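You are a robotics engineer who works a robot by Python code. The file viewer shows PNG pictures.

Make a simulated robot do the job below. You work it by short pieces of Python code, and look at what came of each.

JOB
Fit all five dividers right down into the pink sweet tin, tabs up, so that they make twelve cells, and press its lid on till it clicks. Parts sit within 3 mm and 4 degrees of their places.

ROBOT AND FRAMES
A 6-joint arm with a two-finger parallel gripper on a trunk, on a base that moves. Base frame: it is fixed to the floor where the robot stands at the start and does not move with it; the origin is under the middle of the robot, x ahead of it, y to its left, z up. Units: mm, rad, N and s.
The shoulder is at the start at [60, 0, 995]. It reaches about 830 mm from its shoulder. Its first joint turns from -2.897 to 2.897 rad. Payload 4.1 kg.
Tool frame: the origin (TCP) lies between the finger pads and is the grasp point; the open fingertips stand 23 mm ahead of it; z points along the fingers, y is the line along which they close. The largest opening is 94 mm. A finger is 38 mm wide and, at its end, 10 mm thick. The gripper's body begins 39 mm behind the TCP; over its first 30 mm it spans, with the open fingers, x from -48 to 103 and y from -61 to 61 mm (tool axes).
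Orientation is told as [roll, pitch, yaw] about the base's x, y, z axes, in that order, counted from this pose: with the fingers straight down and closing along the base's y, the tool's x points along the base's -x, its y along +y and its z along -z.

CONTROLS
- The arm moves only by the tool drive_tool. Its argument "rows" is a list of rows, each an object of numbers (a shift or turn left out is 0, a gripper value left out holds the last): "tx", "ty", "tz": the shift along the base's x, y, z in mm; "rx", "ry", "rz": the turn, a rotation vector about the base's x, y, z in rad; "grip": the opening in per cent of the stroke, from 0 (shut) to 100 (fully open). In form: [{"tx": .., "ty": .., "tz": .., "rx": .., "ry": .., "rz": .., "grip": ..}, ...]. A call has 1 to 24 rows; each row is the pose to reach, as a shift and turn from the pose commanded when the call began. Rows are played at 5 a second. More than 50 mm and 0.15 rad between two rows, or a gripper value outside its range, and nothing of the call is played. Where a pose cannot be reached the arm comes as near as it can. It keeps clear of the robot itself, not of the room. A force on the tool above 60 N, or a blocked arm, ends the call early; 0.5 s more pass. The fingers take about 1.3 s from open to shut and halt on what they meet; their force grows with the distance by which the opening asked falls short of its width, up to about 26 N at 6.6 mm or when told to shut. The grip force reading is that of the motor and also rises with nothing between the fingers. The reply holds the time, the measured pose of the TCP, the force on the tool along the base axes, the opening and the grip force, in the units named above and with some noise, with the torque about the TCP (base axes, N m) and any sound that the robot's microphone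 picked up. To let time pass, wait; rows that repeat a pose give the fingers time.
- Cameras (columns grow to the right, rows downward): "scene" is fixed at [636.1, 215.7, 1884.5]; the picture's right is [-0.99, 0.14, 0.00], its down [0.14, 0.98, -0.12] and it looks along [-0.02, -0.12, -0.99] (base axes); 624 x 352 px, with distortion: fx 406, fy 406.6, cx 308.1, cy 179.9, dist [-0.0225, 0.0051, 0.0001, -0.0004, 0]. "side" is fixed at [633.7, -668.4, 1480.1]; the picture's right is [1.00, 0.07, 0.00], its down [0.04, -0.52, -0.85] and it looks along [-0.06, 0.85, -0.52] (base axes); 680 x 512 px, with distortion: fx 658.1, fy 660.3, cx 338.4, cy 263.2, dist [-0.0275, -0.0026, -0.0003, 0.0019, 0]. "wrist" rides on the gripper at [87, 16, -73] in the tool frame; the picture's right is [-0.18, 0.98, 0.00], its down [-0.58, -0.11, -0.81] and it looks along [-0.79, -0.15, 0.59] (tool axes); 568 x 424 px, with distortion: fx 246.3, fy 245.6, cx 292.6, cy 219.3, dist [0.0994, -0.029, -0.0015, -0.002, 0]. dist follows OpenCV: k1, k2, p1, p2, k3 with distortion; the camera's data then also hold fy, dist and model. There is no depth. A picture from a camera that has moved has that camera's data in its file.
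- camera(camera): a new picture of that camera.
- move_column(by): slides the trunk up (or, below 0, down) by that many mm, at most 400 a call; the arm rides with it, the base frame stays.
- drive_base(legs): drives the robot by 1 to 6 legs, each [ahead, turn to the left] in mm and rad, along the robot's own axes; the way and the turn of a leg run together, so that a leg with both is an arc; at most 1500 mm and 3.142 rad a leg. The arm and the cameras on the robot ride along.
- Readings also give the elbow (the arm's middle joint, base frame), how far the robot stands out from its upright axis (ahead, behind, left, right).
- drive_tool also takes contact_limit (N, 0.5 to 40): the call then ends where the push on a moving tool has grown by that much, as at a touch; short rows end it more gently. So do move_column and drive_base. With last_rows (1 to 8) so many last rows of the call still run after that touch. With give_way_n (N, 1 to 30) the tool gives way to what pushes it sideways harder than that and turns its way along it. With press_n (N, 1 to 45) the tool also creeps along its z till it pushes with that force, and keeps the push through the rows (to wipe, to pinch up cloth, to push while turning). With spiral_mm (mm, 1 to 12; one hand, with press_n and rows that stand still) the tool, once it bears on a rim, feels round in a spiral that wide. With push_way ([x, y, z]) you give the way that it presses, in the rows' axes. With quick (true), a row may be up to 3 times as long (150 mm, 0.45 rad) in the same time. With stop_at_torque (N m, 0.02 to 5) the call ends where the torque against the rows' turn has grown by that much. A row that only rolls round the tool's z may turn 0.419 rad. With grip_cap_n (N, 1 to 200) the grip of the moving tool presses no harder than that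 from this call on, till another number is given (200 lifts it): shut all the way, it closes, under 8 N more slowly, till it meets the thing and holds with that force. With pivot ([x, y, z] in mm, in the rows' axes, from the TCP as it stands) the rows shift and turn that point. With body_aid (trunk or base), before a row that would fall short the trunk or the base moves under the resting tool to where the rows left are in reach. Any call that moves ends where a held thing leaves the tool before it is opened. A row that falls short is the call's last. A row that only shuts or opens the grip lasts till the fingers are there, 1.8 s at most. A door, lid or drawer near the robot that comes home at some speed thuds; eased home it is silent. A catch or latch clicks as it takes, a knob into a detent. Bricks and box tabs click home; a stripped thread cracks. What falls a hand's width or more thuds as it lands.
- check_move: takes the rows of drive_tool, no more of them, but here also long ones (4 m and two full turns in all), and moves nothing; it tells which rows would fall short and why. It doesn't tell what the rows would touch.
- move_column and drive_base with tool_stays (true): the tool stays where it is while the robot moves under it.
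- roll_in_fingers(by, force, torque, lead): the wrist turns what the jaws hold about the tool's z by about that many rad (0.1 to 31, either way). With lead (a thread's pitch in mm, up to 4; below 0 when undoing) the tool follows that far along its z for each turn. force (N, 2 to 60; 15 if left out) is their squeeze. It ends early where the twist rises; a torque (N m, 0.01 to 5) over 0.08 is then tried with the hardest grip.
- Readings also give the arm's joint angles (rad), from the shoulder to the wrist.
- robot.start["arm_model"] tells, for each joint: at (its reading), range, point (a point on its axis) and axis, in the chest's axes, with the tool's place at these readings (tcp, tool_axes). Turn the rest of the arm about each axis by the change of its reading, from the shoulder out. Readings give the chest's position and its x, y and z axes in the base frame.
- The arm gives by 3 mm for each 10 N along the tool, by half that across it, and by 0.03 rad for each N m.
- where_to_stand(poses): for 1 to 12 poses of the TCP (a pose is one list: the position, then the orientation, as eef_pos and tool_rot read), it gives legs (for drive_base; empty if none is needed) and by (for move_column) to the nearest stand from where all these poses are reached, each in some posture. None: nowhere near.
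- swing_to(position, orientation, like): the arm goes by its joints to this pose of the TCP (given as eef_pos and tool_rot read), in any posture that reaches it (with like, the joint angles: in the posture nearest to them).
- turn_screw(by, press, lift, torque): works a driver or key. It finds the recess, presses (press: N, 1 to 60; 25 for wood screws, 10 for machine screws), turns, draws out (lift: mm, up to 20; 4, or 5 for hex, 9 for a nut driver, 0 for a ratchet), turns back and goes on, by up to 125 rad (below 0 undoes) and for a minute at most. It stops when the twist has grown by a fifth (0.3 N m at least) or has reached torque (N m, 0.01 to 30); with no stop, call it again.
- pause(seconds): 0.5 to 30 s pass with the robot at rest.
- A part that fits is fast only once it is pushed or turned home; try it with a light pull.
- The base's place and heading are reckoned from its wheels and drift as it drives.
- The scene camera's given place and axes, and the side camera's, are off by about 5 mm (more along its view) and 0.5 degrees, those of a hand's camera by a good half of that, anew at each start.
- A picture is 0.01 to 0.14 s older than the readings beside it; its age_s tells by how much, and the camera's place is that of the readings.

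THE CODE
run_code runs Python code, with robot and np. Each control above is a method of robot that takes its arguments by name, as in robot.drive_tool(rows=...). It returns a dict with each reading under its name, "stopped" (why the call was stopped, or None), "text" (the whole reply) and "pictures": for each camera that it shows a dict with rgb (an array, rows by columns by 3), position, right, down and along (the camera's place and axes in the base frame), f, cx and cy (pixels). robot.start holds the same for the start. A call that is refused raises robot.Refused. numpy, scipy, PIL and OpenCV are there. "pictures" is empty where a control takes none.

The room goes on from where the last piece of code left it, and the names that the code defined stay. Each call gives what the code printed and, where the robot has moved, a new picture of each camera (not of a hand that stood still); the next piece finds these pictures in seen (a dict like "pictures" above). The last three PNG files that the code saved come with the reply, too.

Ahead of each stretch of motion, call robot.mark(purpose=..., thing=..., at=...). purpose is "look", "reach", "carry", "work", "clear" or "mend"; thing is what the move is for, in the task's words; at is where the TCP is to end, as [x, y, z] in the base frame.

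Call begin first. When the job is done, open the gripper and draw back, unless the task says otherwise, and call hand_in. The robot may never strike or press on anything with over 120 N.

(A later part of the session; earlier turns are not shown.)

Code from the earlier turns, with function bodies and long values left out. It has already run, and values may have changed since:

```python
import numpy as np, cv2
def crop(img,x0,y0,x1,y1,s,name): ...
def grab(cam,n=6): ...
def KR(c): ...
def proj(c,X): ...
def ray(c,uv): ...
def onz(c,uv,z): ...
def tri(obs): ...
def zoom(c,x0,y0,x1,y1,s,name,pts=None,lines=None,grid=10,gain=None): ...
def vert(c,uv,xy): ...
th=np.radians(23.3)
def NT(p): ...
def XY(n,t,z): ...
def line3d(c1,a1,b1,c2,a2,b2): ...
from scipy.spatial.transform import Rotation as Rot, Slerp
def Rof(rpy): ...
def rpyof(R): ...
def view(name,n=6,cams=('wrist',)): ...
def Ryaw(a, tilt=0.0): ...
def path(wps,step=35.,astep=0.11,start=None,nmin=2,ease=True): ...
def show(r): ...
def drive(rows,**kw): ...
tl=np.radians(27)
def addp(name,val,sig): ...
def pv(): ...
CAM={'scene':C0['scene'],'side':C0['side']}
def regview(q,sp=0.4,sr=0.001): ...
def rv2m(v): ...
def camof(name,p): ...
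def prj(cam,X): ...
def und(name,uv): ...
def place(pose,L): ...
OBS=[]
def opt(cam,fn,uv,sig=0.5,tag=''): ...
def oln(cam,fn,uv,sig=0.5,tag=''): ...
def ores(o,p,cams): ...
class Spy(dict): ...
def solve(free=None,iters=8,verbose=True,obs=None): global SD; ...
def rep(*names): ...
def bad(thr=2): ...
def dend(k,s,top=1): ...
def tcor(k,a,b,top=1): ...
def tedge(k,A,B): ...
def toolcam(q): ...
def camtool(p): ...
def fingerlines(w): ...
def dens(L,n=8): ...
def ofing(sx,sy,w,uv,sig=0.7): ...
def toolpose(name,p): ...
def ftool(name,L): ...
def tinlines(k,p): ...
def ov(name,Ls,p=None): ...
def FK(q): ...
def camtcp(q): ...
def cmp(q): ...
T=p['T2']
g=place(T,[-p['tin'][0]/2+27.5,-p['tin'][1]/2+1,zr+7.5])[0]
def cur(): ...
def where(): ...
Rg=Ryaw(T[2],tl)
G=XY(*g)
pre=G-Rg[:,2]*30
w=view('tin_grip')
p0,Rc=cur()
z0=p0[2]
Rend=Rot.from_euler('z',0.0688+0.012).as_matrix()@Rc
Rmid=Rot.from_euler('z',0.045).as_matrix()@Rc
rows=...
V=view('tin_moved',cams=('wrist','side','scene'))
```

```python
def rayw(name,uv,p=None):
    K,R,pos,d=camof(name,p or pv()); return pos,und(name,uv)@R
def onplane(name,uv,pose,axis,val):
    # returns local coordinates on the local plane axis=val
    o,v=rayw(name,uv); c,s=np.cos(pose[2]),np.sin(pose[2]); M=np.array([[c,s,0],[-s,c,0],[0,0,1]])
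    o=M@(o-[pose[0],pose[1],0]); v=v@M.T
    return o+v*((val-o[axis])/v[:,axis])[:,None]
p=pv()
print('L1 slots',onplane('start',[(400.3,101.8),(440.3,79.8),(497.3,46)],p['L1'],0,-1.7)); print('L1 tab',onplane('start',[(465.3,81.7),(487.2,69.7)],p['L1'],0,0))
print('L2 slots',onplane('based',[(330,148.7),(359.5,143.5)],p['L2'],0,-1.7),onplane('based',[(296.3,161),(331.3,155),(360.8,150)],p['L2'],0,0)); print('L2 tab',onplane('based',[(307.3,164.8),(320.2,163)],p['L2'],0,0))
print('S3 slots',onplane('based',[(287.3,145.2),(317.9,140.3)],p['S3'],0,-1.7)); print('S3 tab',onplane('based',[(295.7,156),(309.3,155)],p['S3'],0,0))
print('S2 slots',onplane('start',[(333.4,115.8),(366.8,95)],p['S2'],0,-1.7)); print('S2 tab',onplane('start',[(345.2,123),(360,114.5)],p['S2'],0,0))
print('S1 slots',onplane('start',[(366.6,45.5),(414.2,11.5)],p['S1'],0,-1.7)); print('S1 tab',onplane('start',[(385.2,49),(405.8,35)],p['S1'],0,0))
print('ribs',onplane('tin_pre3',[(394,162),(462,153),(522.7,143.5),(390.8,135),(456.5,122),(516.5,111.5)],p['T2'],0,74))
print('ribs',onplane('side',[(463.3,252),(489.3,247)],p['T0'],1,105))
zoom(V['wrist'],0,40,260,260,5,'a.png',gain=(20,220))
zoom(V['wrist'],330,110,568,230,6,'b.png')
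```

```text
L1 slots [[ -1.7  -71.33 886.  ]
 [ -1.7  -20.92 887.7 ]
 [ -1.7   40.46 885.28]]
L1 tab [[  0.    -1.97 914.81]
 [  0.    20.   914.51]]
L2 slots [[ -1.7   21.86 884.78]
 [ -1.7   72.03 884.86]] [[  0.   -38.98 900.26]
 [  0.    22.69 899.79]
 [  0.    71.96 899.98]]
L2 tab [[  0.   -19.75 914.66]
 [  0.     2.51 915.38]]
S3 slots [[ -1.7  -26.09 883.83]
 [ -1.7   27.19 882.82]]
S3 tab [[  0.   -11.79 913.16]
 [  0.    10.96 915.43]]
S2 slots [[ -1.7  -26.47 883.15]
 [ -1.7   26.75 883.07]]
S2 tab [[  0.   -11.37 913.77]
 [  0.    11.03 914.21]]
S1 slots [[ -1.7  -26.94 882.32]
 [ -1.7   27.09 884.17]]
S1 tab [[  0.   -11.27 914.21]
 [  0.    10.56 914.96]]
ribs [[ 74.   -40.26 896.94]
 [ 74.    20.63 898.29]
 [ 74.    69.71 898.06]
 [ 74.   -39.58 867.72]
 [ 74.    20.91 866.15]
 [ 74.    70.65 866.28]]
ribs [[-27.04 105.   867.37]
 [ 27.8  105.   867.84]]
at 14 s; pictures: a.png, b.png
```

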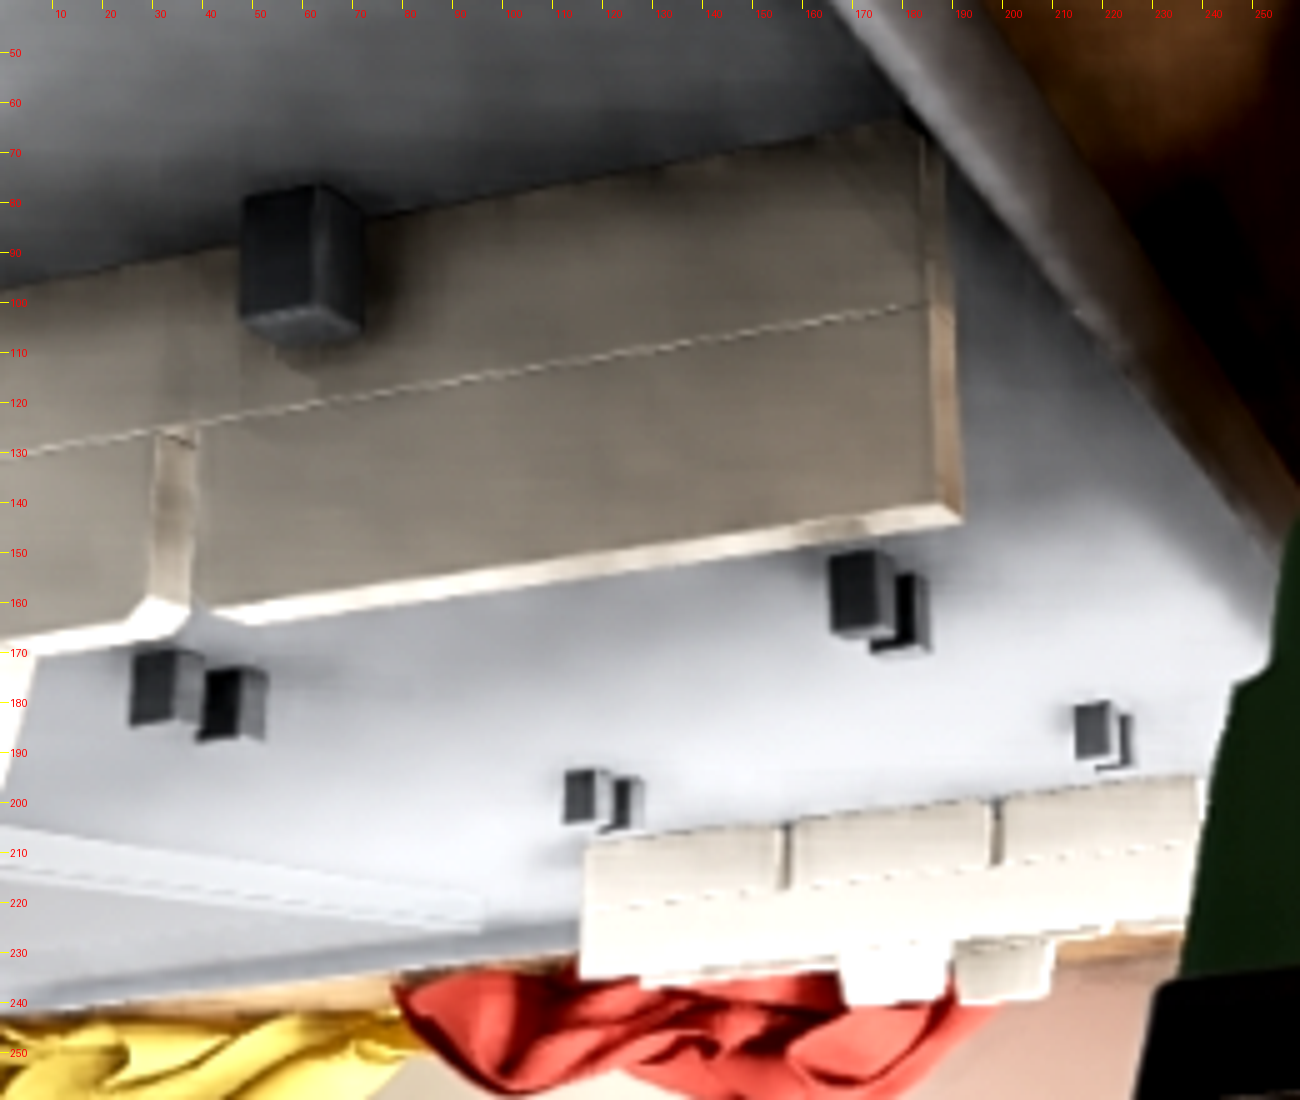

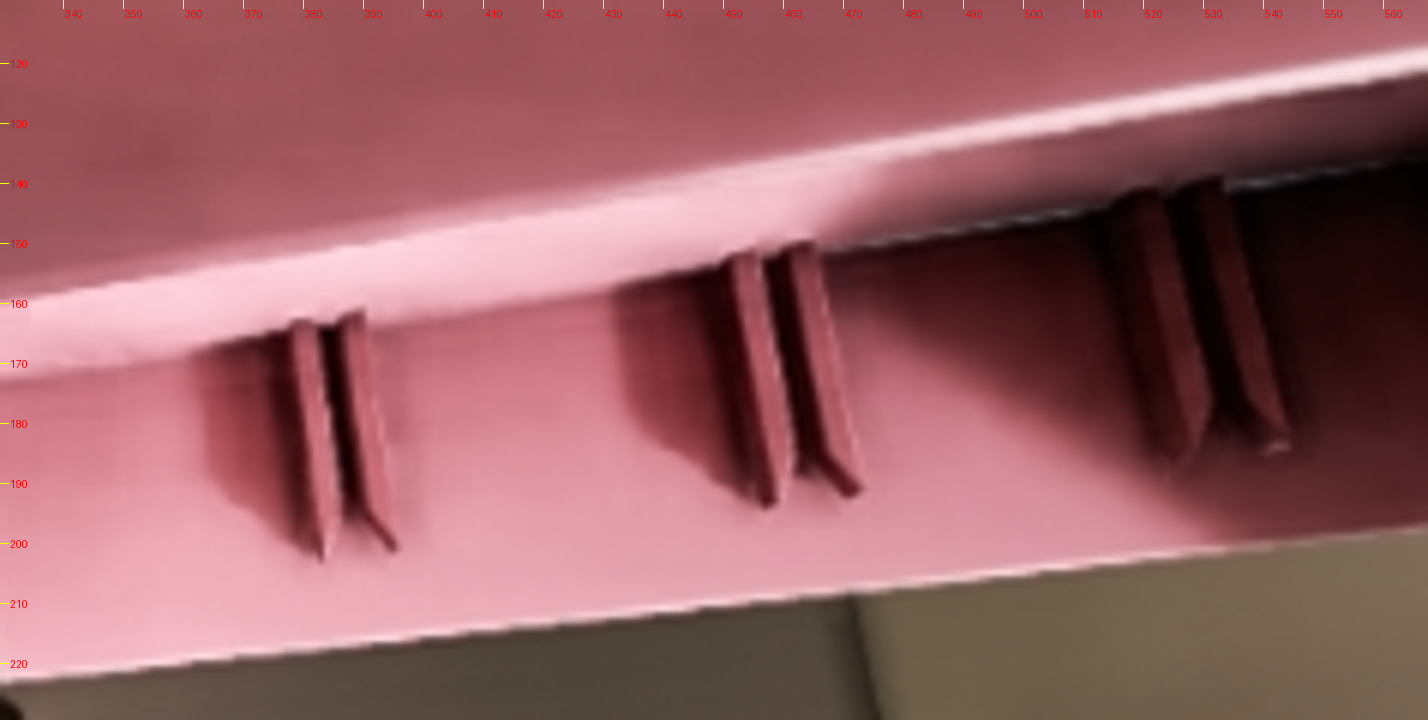

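```python
p=pv(); p0,Rc=cur()
robot.mark(purpose='clear',thing='pink sweet tin',at=(p0-Rc[:,2]*45).tolist())
r=drive([{'grip':18}])
g=place(p['L1'],[0,9.3,919])[0]; RL1=Ryaw(np.pi/2+p['L1'][2])
robot.mark(purpose='reach',thing='first long divider',at=XY(*g).tolist())
rows=path([(p0-Rc[:,2]*22+[0,0,3],Rc),(p0-Rc[:,2]*44+[0,0,8],Rot.from_euler('z',0.05).as_matrix()@Rc),(XY(527,-45,990),Ryaw(0.85,0.18)),(XY(g[0],g[1],962),RL1)],step=30,astep=0.135)
print(len(rows),robot.check_move(rows=rows)['text'])
r=drive(rows); where()
V=view('L1_pre',cams=('wrist','side','scene')); regview(V['wrist']); cmp(V['wrist'])
```

```text
t 14.5 NT [545.3   27.88 924.2 ] rpy [0.003, -0.469, 0.0093] F [-0.72  0.09 -0.2 ] T [ 0.02 -0.03  0.02] w 17.0 gf 0.1 stop None
    mean force: [0.45, 0.27, -0.61] | joint angles: [-0.173, 0.017, 0.0, 2.382, -0.248, 0.283, 0.384] | joints allow a turn about the tool's z of: [2.618, -3.316]
16 every row is in reach
t 18.2 NT [ 530.82 -108.62  962.  ] rpy [-0.005, -0.004, 1.5833] F [-0.21  0.53  0.4 ] T [-0.03 -0.03  0.01] w 17.0 gf 0.1 stop None
    joint angles: [0.236, 0.108, 0.0, 2.07, 0.003, 0.962, -1.822] | joints allow a turn about the tool's z of: [4.712, -1.047]
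cam TCP [ 530.39 -110.97  963.61] [-0.003, -0.003, 1.5832]
L1_pre eef [ 530.82 -108.62  962.  ] cam [ 530.39 -110.97  963.61] fk [ 531.56 -110.83  961.93] chest [114.55 -24.51 994.8 ] -0.002 [114.6, 23.6, 0.406]
       [-0.005, -0.004, 1.5833] [-0.003, -0.003, 1.5832] [-0.0023, -0.002, 1.5823]
at 18 s; pictures: scene, wrist, side
```

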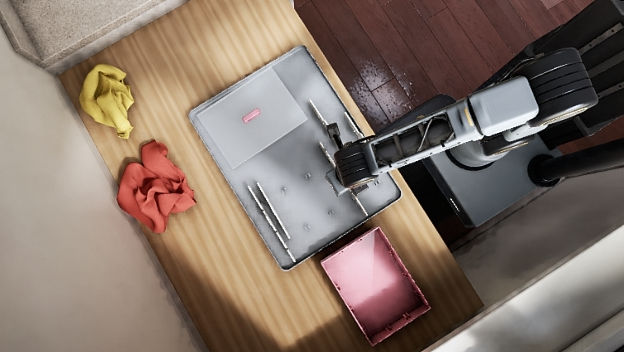

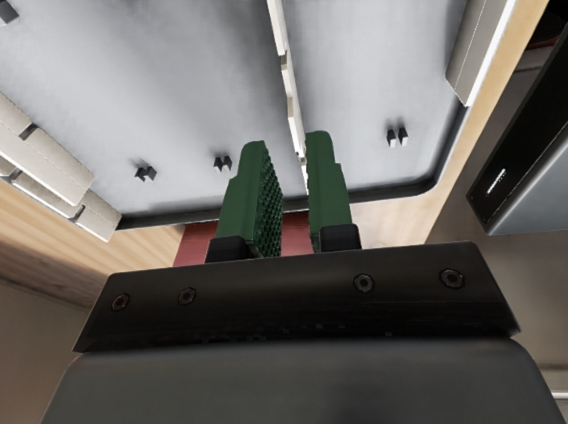

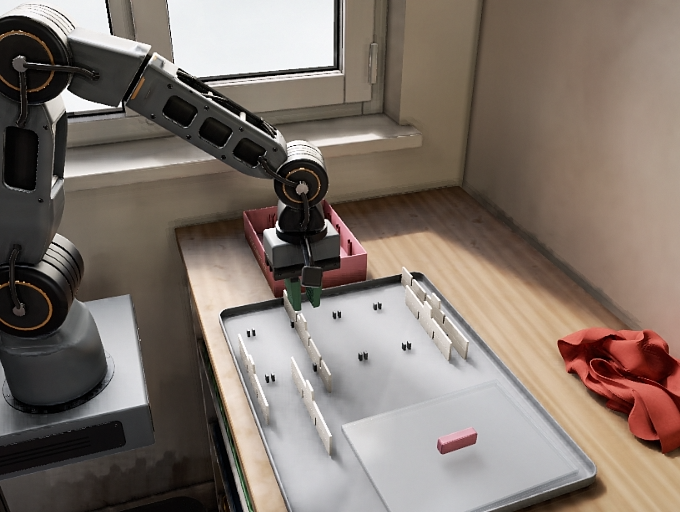

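```python
from scipy.ndimage import map_coordinates, gaussian_filter
addp('dv',[3.2,14.5,22.3,4.2],[.6,1,1,.6])   # thickness, tab height, tab length, slot width
addp('sl',[-40,21.5,71.5,26.7,-9.3],1.5); addp('tw',[2.4,2.5],[.6,1]); addp('rib',[5,4.2,3.0],[1,.6,.6])
def Rz(a): c,s=np.cos(a),np.sin(a); return np.array([[c,-s,0],[s,c,0],[0,0,1]])
def div_geom(kind,p):
    t2=p['dv'][0]/2; h=p['hd'][0]; sw=p['dv'][3]/2; tl2=p['dv'][2]/2; ht=h+p['dv'][1]
    L=p['Ll' if kind=='L' else 'Ls'][0]/2
    sl=list(p['sl'][:3]) if kind=='L' else [-p['sl'][3],p['sl'][3]]; tc=p['sl'][4] if kind=='L' else 0
    E=[];B=[]
    cuts=[-L]+[v for s in sl for v in (s-sw,s+sw)]+[L]
    za,zb=(h/2,h) if kind=='L' else (0,h/2)
    B.append(([-t2,-L,0 if kind=='L' else h/2],[t2,L,h/2 if kind=='L' else h])); B.append(([-t2,tc-tl2,h-1],[t2,tc+tl2,ht]))
    for i in range(0,len(cuts),2): B.append(([-t2,cuts[i],za-(1 if kind=='L' else 0)],[t2,cuts[i+1],zb+(0 if kind=='L' else 1)]))
    for x in(-t2,t2):
        if kind=='L':
            tops=[(-L,sl[0]-sw-3),(sl[0]+sw+3,tc-tl2),(tc+tl2,sl[1]-sw-3),(sl[1]+sw+3,sl[2]-sw-3),(sl[2]+sw+3,L)]; bots=[(-L+4,L-4)]
        else:
            tops=[(-L,-tl2),(tl2,L)]; bots=[(-L+4,sl[0]-sw-3),(sl[0]+sw+3,sl[1]-sw-3),(sl[1]+sw+3,L-4)]
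        for a,b in tops: E.append(('top',[x,a,h],[x,b,h]))
        for a,b in bots: E.append(('bot',[x,a,0],[x,b,0]))
        E.append(('tabtop',[x,tc-tl2,ht],[x,tc+tl2,ht]))
        for y in(tc-tl2,tc+tl2): E.append(('tabv',[x,y,h],[x,y,ht]))
        for y in(-L,L): E.append(('end',[x,y,4],[x,y,h]))
        for y in cuts[1:-1]: E.append(('slot',[x,y,h/2 if kind=='L' else 3],[x,y,h-3 if kind=='L' else h/2]))
    for y in(-L,L): E.append(('endx',[-t2,y,h],[t2,y,h]))
    for y in(tc-tl2,tc+tl2): E.append(('tabx',[-t2,y,ht],[t2,y,ht])); E.append(('tabx0',[-t2,y,h],[t2,y,h]))
    return E,B
def tin_geom(p):
    a,b,h=p['tin'][0]/2,p['tin'][1]/2,p['tin'][2]; w,fl=p['tw']; E=[];B=[]; c=4
    for s in(-1,1):
        E+=[('rimo',[s*a,-b+c,h],[s*a,b-c,h]),('rimo',[-a+c,s*b,h],[a-c,s*b,h]),('rimi',[s*(a-w),-b+c,h],[s*(a-w),b-c,h]),('rimi',[-a+c,s*(b-w),h],[a-c,s*(b-w),h])]
        E+=[('base',[s*a,-b+c,0],[s*a,b-c,0]),('base',[-a+c,s*b,0],[a-c,s*b,0])]
        B+=[([min(s*a,s*(a-w)),-b,0],[max(s*a,s*(a-w)),b,h]),([-a,min(s*b,s*(b-w)),0],[a,max(s*b,s*(b-w)),h])]
        pr,g,rt=p['rib']
        for y in p['sl'][:3]:
            for u in(-1,1):
                for o in(g/2,g/2+rt): E.append(('rib',[s*(a-w-pr),y+u*o,fl+2],[s*(a-w-pr),y+u*o,fl+29]))
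                B.append((np.minimum([s*(a-w-pr),y+u*g/2,0],[s*(a-w),y+u*(g/2+rt),37]),np.maximum([s*(a-w-pr),y+u*g/2,0],[s*(a-w),y+u*(g/2+rt),37])))
        for x in(-p['sl'][3],p['sl'][3]):
            for u in(-1,1):
                for o in(g/2,g/2+rt): E.append(('rib',[x+u*o,s*(b-w-pr),fl+2],[x+u*o,s*(b-w-pr),fl+29]))
                B.append((np.minimum([x+u*g/2,s*(b-w-pr),0],[x+u*(g/2+rt),s*(b-w),37]),np.maximum([x+u*g/2,s*(b-w-pr),0],[x+u*(g/2+rt),s*(b-w),37])))
    return E,B
GK={'L':('dv','hd','Ll','sl'),'S':('dv','hd','Ls','sl'),'T':('tin','tw','rib','sl')}
_gc={}
def geom(kind,p):
    key=(kind,)+tuple(p[k].tobytes() for k in GK[kind])
    if key not in _gc:
        if len(_gc)>500: _gc.clear()
        E,B=GEOF[kind](p); _gc[key]=([e[0] for e in E],np.array([e[1:] for e in E],float),np.array(B,float))
    return _gc[key]
GEOF={'L':lambda p:div_geom('L',p),'S':lambda p:div_geom('S',p),'T':tin_geom}
# an object: (kind, pose function -> (origin, R))
def stand(k,flip=False): return (k[0],lambda p:(np.array([p[k][0],p[k][1],p['ztab'][0]+p['dz'][0]]),Rz(p[k][2]+(np.pi if flip else 0))),k)
def tinobj(k): return ('T',lambda p:(np.array([p[k][0],p[k][1],p['ztab'][0]]),Rz(p[k][2])),k)
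OBJ={k:stand(k,k=='L1') for k in ['L1','L2','S1','S2','S3']}
def hit(o,Xs,B,eps=0.25):
    d=Xs-o; d=np.where(np.abs(d)<1e-9,1e-9,d); res=np.zeros(len(Xs),bool)
    for lo,hi in B:
        t1=(lo+eps-o)/d; t2=(hi-eps-o)/d; tn=np.minimum(t1,t2).max(1); tf=np.maximum(t1,t2).min(1)
        res|=(tn<tf)&(tn<1)&(tf>0)
    return res
def gripboxes(w):
    B=[([-33,-63,-110],[26,63,-37])]
    for s in(-1,1):
        B.append(([-21,min(s*(w/2-.3),s*(w/2+13)),-40],[21,max(s*(w/2-.3),s*(w/2+13)),24.5])); B.append(([-23,min(s*(w/2),s*(w/2+18)),-40],[23,max(s*(w/2),s*(w/2+18)),5]))
    return np.array(B,float)
def samples(name,objs,p,stepmm=None):
    cam=camof(name,p); H,W=CAM[name]['rgb'].shape[:2]; out=[]
    poses=[ob[1](p) for ob in objs]
    for oi,ob in enumerate(objs):
        tags,E,B=geom(ob[0],p); o,R=poses[oi]
        for ei,(tg,e) in enumerate(zip(tags,E)):
            A=e@R.T+o; Y=(A-cam[2])@cam[1].T
            if Y[:,2].max()<10: continue
            dist=max(40,np.linalg.norm(A.mean(0)-cam[2])); n=int(np.clip(np.linalg.norm(A[1]-A[0])*cam[0][0,0]/dist/1.0,3,400))
            s=(np.arange(n)+.5)/n; Xs=A[0]+np.outer(s,A[1]-A[0]); Y=(Xs-cam[2])@cam[1].T
            ok=(Y[:,2]>10)&(np.hypot(Y[:,0],Y[:,1])<1.5*Y[:,2])
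            if not ok.any(): continue
            Xs=Xs[ok]; s=s[ok]; uv=prj(cam,Xs); ok=(uv[:,0]>4)&(uv[:,0]<W-5)&(uv[:,1]>4)&(uv[:,1]<H-5)
            if not ok.any(): continue
            Xs=Xs[ok]; uv=uv[ok]; s=s[ok]; vis=np.ones(len(Xs),bool)
            for ob2,(o2,R2) in zip(objs,poses): vis&=~hit((cam[2]-o2)@R2,(Xs-o2)@R2,geom(ob2[0],p)[2])
            if CAM[name].get('cam','wrist')=='wrist' and name not in('scene','side'):
                ot,Rt=toolpose(name,p); vis&=~hit((cam[2]-ot)@Rt,(Xs-ot)@Rt,gripboxes(CAM[name]['rd']['gripper_width']),0)
                vis&=uv[:,1]<272-(uv[:,0]-100)*0.083-4
            if not vis.any(): continue
            tg_=prj(cam,Xs[vis]+(A[1]-A[0])/np.linalg.norm(A[1]-A[0])*.1)-uv[vis]; tg_/=np.linalg.norm(tg_,axis=1)[:,None]
            ends=prj(cam,A) if Y[:,2].min()>10 and ((A-cam[2])@cam[1].T)[:,2].min()>10 else np.full((2,2),1e4)
            out.append(dict(oi=oi,ei=ei,tag=tg,uv=uv[vis],t=tg_,dend=np.minimum(np.linalg.norm(uv[vis]-ends[0],axis=1),np.linalg.norm(uv[vis]-ends[1],axis=1))))
    return out
from scipy.spatial import cKDTree
def measure(name,objs,use=None,rng=2.5,gmin=7,sep=2.6,skip=(),only=None,sig=0.35,mask=None):
    global OBS
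    p=pv(); sm=samples(name,objs,p); img=CAM[name]['rgb'].astype(float)
    keys=[ob[2] for ob in objs]
    OBS[:]=[o for o in OBS if not(o.get('auto') and o['cam']==name and o['auto'] in keys)]
    alluv=np.concatenate([s['uv'] for s in sm]); allid=np.concatenate([[i]*len(s['uv']) for i,s in enumerate(sm)]); tree=cKDTree(alluv); allt=np.concatenate([s['t'] for s in sm])
    ds=np.arange(-rng-1,rng+1.01,.25); got=[]
    for i,s in enumerate(sm):
        if s['tag'] in skip or (only and s['tag'] not in only) or (use is not None and keys[s['oi']] not in use): continue
        pts=[]; last=None
        for uv,t,de in zip(s['uv'],s['t'],s['dend']):
            if de<1.5 or (last is not None and np.linalg.norm(uv-last)<2.5): continue
            if mask is not None and not mask(uv): continue
            nb=[j for j in tree.query_ball_point(uv,sep) if allid[j]!=i and (abs(allt[j]@t)>.8 or np.linalg.norm(alluv[j]-uv)<1.5)]
            if nb: continue
            last=uv; n=np.array([-t[1],t[0]]); G=uv+ds[:,None,None]*n+np.array([-1,0,1.])[None,:,None]*t
            pr=np.stack([map_coordinates(img[...,c],[G[...,1],G[...,0]],order=1,mode='nearest').mean(1) for c in range(3)],1)
            g=np.linalg.norm(pr[4:]-pr[:-4],axis=1)/np.sqrt(3); dd=ds[2:-2]; g=np.convolve(g,[.25,.5,.25],'same')
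            pk=[j for j in range(2,len(g)-2) if g[j]>=g[j-1] and g[j]>g[j+1] and g[j]>gmin]
            if not pk: continue
            j=max(pk,key=lambda j:g[j]*np.exp(-.5*(dd[j]/(rng*.6))**2))
            lo=j;hi=j
            while lo>0 and g[lo-1]>.6*g[j] and g[lo-1]<=g[lo]+.5: lo-=1
            while hi<len(g)-1 and g[hi+1]>.6*g[j] and g[hi+1]<=g[hi]+.5: hi+=1
            ww=g[lo:hi+1]-.6*g[j]; d=(ww*dd[lo:hi+1]).sum()/ww.sum()
            pts.append(uv+d*n)
        if pts:
            ob=objs[s['oi']]
            def fn(p,ob=ob,ei=s['ei']):
                o,R=ob[1](p); return geom(ob[0],p)[1][ei]@R.T+o
            pts=np.array(pts); oln(name,fn,pts,sig*np.sqrt(max(1,len(pts)/3)),ob[2]+':'+s['tag']); OBS[-1]['auto']=ob[2]; got.append(pts)
    return np.concatenate(got) if got else np.zeros((0,2))
def overlay(name,objs,box,s,fn,pts=None,gain=None,img=None):
    sm=samples(name,objs,pv()); L=[]
    for x in sm:
        br=np.where(np.linalg.norm(np.diff(x['uv'],axis=0),axis=1)>6)[0]+1
        L+=[seg for seg in np.split(x['uv'],br) if len(seg)>1]
    zoom(img or CAM[name],*box,s,fn,lines=L,pts=pts,grid=20,gain=gain)
addp('T3',[600,138,0.01],[20,20,.1])
def mtin(k,sdv,scv):
    for (a,b),uv in sdv.items(): opt('side',tcor(k,a,b),uv,0.7,k)
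    for (a,b),uv in scv.items(): opt('scene',tcor(k,a,b),uv,0.7,k)
zoom(V['scene'],310,215,445,352,9,'a.png'); zoom(V['side'],230,185,380,305,8,'b.png')
overlay('L1_pre',list(OBJ.values()),(0,0,568,280),3,'c.png')
```

```text
at 18 s; pictures: a.png, b.png, c.png
```

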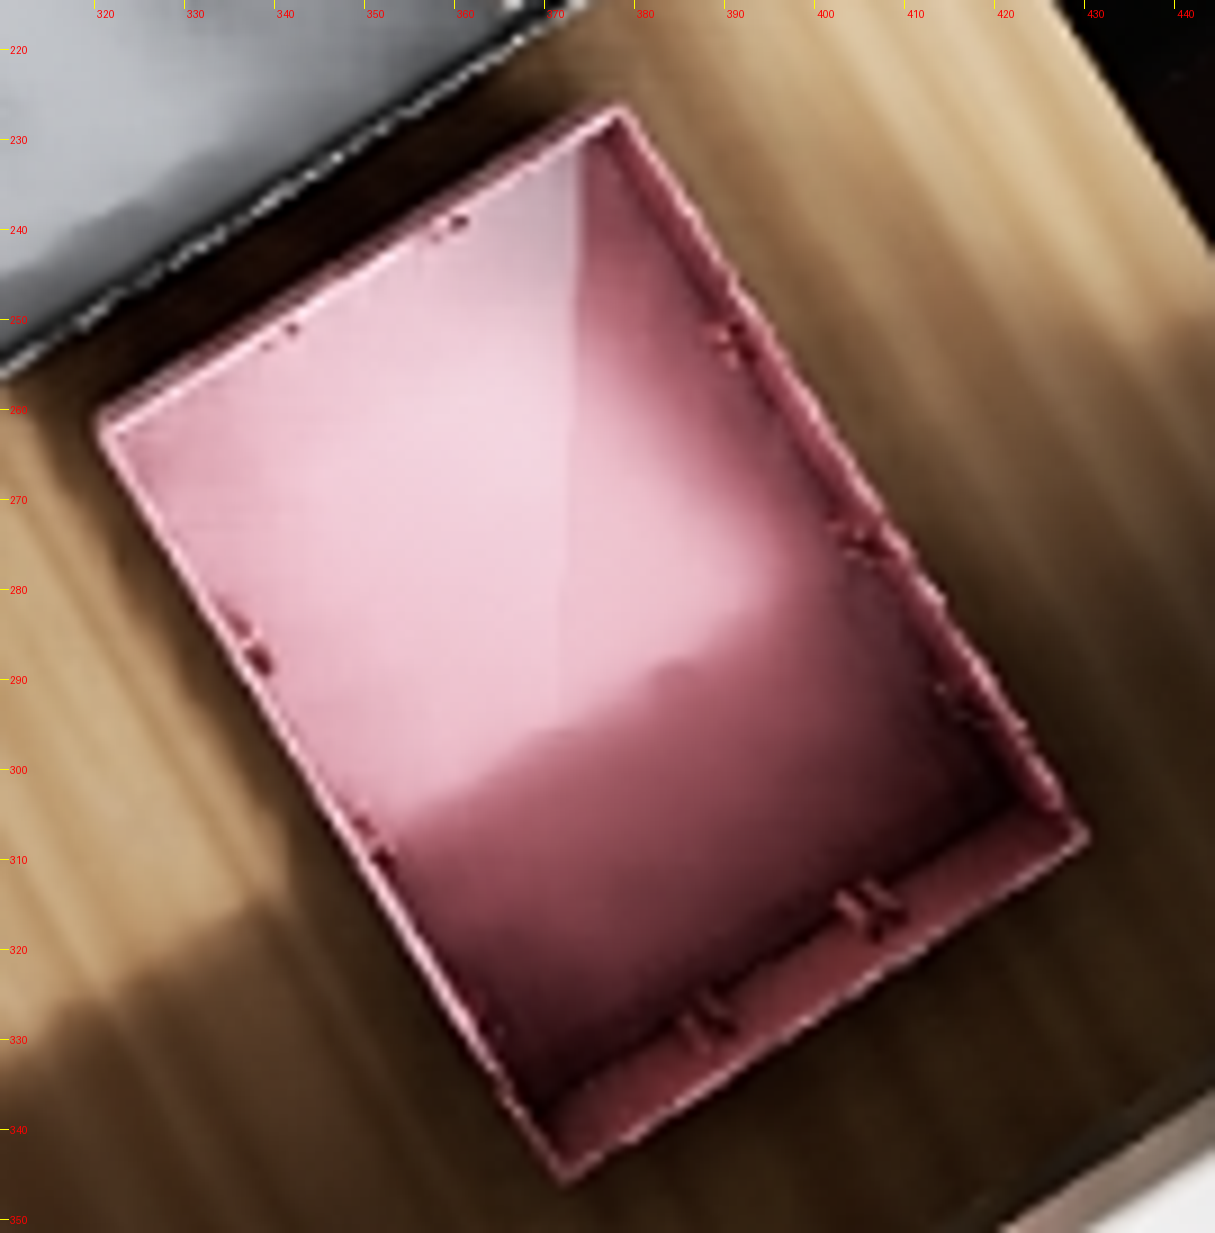

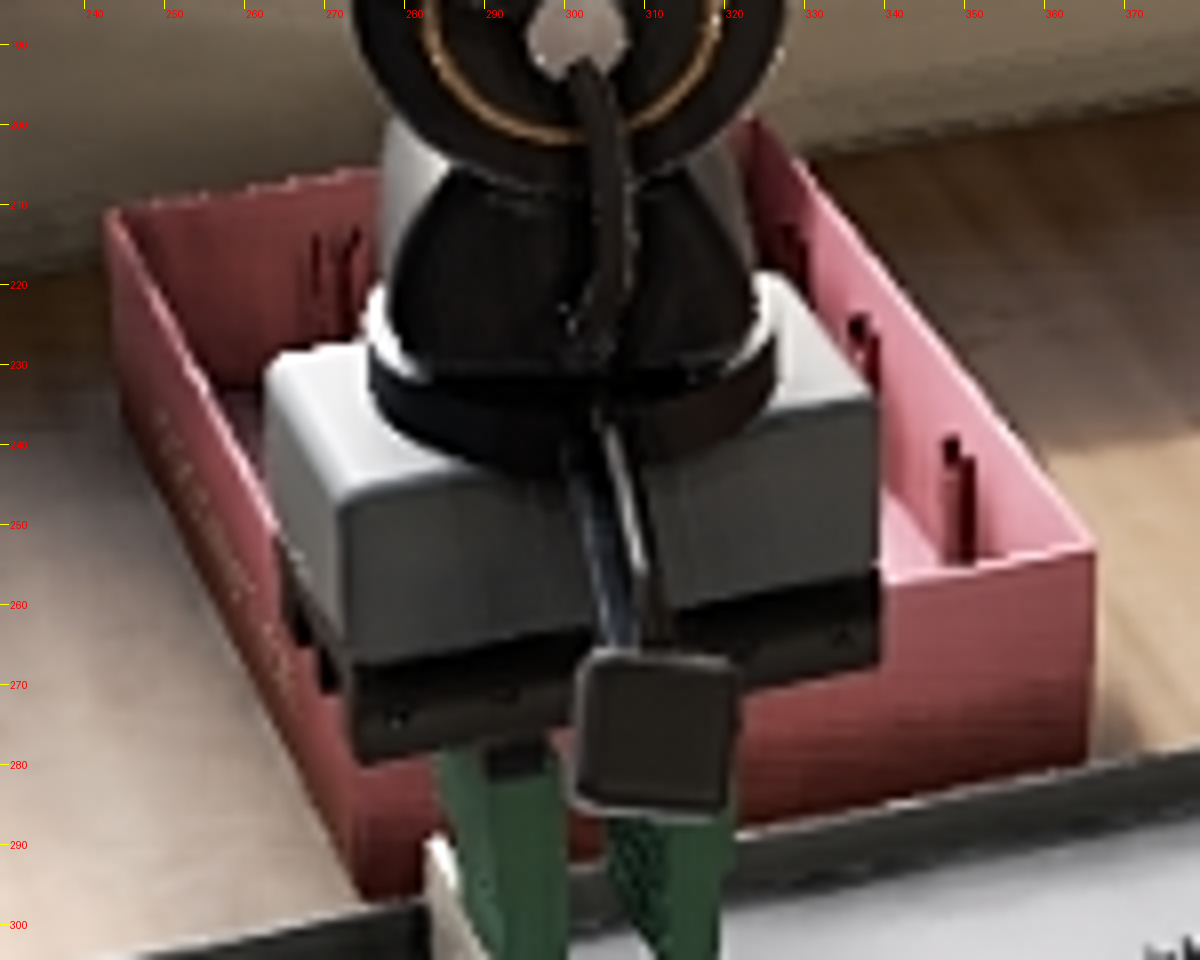

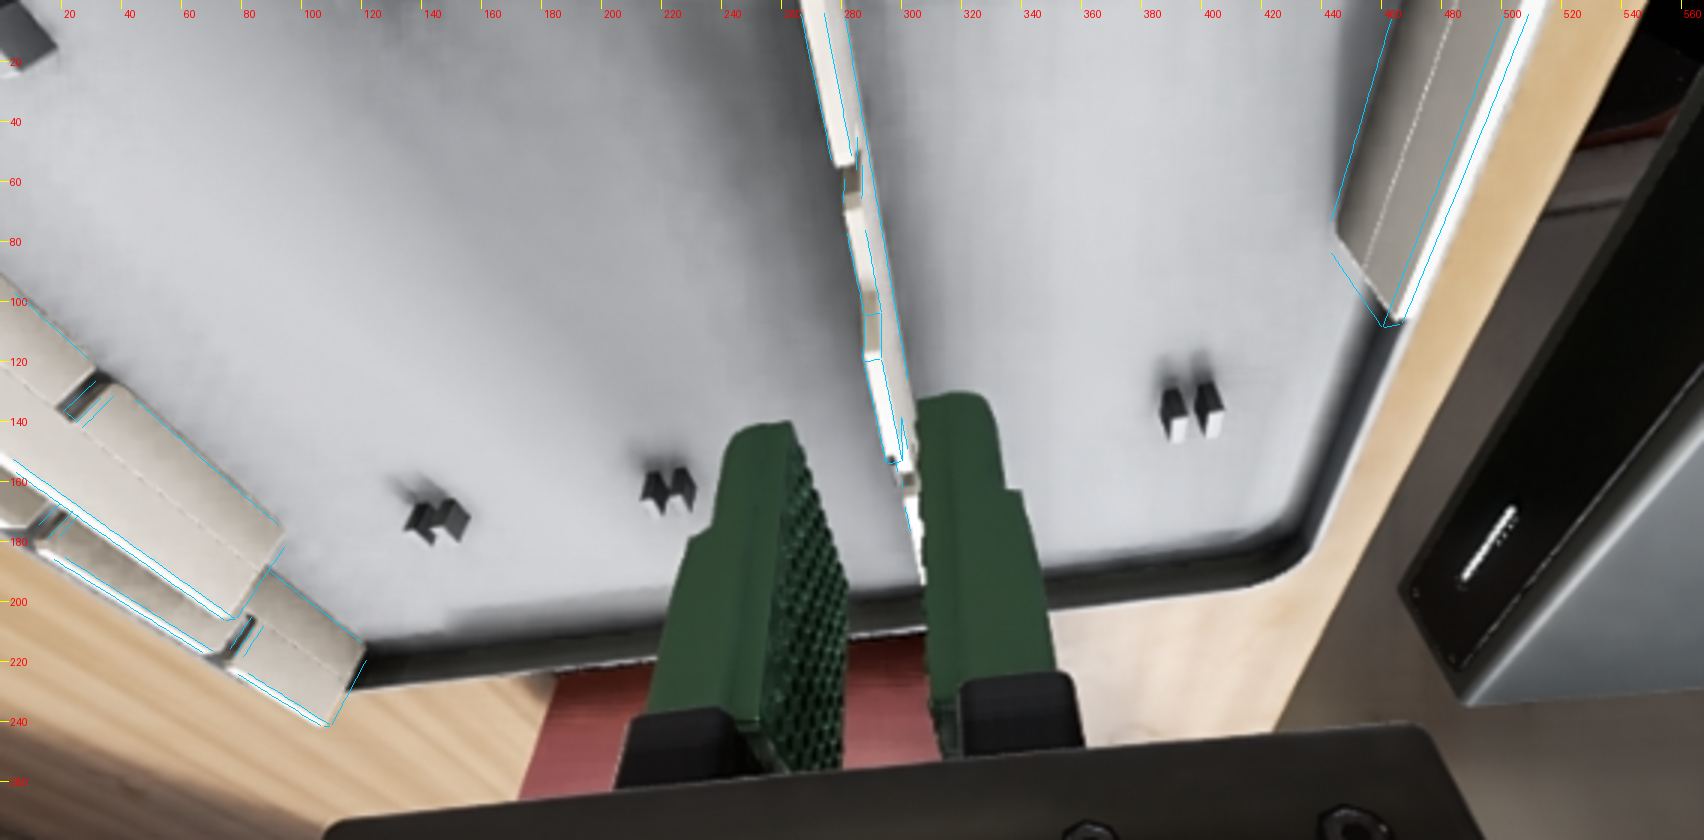

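```python
mtin('T3',{(-1,1):(242.7,210.8),(1,-1):(366.4,253.2),(1,1):(323.8,199)},{(-1,-1):(378.6,226),(1,-1):(320,262.3),(1,1):(372.3,346),(-1,1):(430.7,307.4)})
opt('side',tcor('T3',-1,-1,0),(274.6,296.7),0.7,'T3')
solve()
D5=list(OBJ.values())
SETS={'start':D5+[tinobj('T0')],'based':D5+[tinobj('T0')],'tin_pre':[tinobj('T1')],'tin_pre3':[tinobj('T2')],'tin_at':[tinobj('T2')],'tin_moved':D5,'L1_pre':D5+[tinobj('T3')]}
SKIP={'L1_pre':('base',)}
for o in OBS:
    if o.get('cam') in('tin_pre','tin_pre3') and not o.get('auto'): o['sig']=2.0
PT={}
import time
for rng in(4,2.5,2):
    t0=time.time()
    for k,ob in SETS.items(): PT[k]=measure(k,ob,rng=rng,skip=SKIP.get(k,()))
    solve(); print({k:len(v) for k,v in PT.items()},time.time()-t0)
rep('he','fing','ztab','dz','hd','dv','sl','Ll','Ls','tin','tw','rib','T3','L1','L2','S1','S2','S3',*['v_'+k for k in SETS]); bad(2)
overlay('L1_pre',SETS['L1_pre'],(0,0,568,280),3,'a.png',PT['L1_pre'])
overlay('tin_moved',SETS['tin_moved'],(0,40,260,260),5,'b.png',PT['tin_moved'])
overlay('tin_at',SETS['tin_at'],(250,0,568,240),5,'c.png',PT['tin_at'])
```

```text
rms 0.5 179 it 1
rms 1.36 1808 it 7
{'start': 194, 'based': 121, 'tin_pre': 251, 'tin_pre3': 256, 'tin_at': 308, 'tin_moved': 177, 'L1_pre': 322} 8.932015895843506
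rms 0.79 1580 it 7
{'start': 134, 'based': 117, 'tin_pre': 233, 'tin_pre3': 255, 'tin_at': 233, 'tin_moved': 182, 'L1_pre': 247} 11.017436265945435
rms 0.69 1649 it 4
{'start': 158, 'based': 117, 'tin_pre': 237, 'tin_pre3': 251, 'tin_at': 223, 'tin_moved': 199, 'L1_pre': 285} 7.947005987167358
he [0.4957, -0.2782, 5.4862, -0.0024, -0.0001, 0.0012] +- [0.2219, 0.4742, 0.4454, 0.001, 0.0015, 0.0009]
fing [18.6499, 1.1526, 23.1897] +- [0.1932, 0.1906, 0.5608]
ztab [862.6375] +- [0.7282]
dz [2.3761] +- [0.5275]
hd [33.7274] +- [0.1143]
dv [3.0067, 13.6977, 23.7908, 3.6124] +- [0.0504, 0.3327, 0.3558, 0.1481]
sl [-39.8565, 21.679, 71.4442, 27.0785, -9.5616] +- [0.163, 0.186, 0.307, 0.1923, 0.2829]
Ll [217.2198] +- [0.3675]
Ls [157.8683] +- [0.3056]
tin [163.4578, 224.2007, 53.7303] +- [0.5738, 0.647, 0.3152]
tw [2.2201, 2.5] +- [0.0769, 1.0]
rib [5.1343, 3.8278, 3.5833] +- [0.6728, 0.0868, 0.0629]
T3 [601.8814, 138.3586, 0.0081] +- [0.7928, 0.9542, 0.0043]
L1 [530.1773, -118.5606, 0.0127] +- [0.3474, 0.3062, 0.0018]
L2 [738.9892, -115.4983, 0.0161] +- [0.5052, 0.452, 0.003]
S1 [436.5309, -178.9038, 0.02] +- [0.4454, 0.4284, 0.0028]
S2 [496.2337, -253.4039, 0.0171] +- [0.4748, 0.473, 0.0033]
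S3 [718.5467, -140.2866, -0.0089] +- [0.4492, 0.4093, 0.0029]
v_start [-0.0015, 0.0005, 0.0025, 0.0005, 0.0008, -0.0001] +- [0.3981, 0.3981, 0.3629, 0.0009, 0.0008, 0.001]
v_based [-0.556, -0.215, 0.1395, -0.0002, 0.0015, -0.0017] +- [0.3237, 0.3386, 0.3338, 0.0009, 0.0008, 0.0008]
v_tin_pre [0.0669, -0.0576, 0.0788, 0.0003, 0.0003, -0.0001] +- [0.3669, 0.3682, 0.2818, 0.0009, 0.001, 0.001]
v_tin_pre3 [0.3099, 0.0315, -0.2882, 0.0013, -0.0, -0.0006] +- [0.3237, 0.293, 0.2879, 0.0009, 0.001, 0.0008]
v_tin_at [-0.3386, 0.0711, 0.3162, 0.0004, -0.0003, 0.0009] +- [0.3172, 0.2971, 0.2575, 0.0009, 0.001, 0.0009]
v_tin_moved [-0.0457, -0.3129, 0.1067, -0.0027, -0.0021, 0.0002] +- [0.3176, 0.3407, 0.3083, 0.0009, 0.0008, 0.0008]
v_L1_pre [0.5602, 0.5028, -0.3726, 0.0005, -0.0003, 0.0006] +- [0.3178, 0.335, 0.2915, 0.0009, 0.0008, 0.0008]
bad None fing [0.4 2.3]
bad tin_moved L1:top [-2.2 -2.2 -2.1  1.4 -1.1]
bad L1_pre L1:slot [-0.7]
at 18 s; pictures: a.png, b.png, c.png
```

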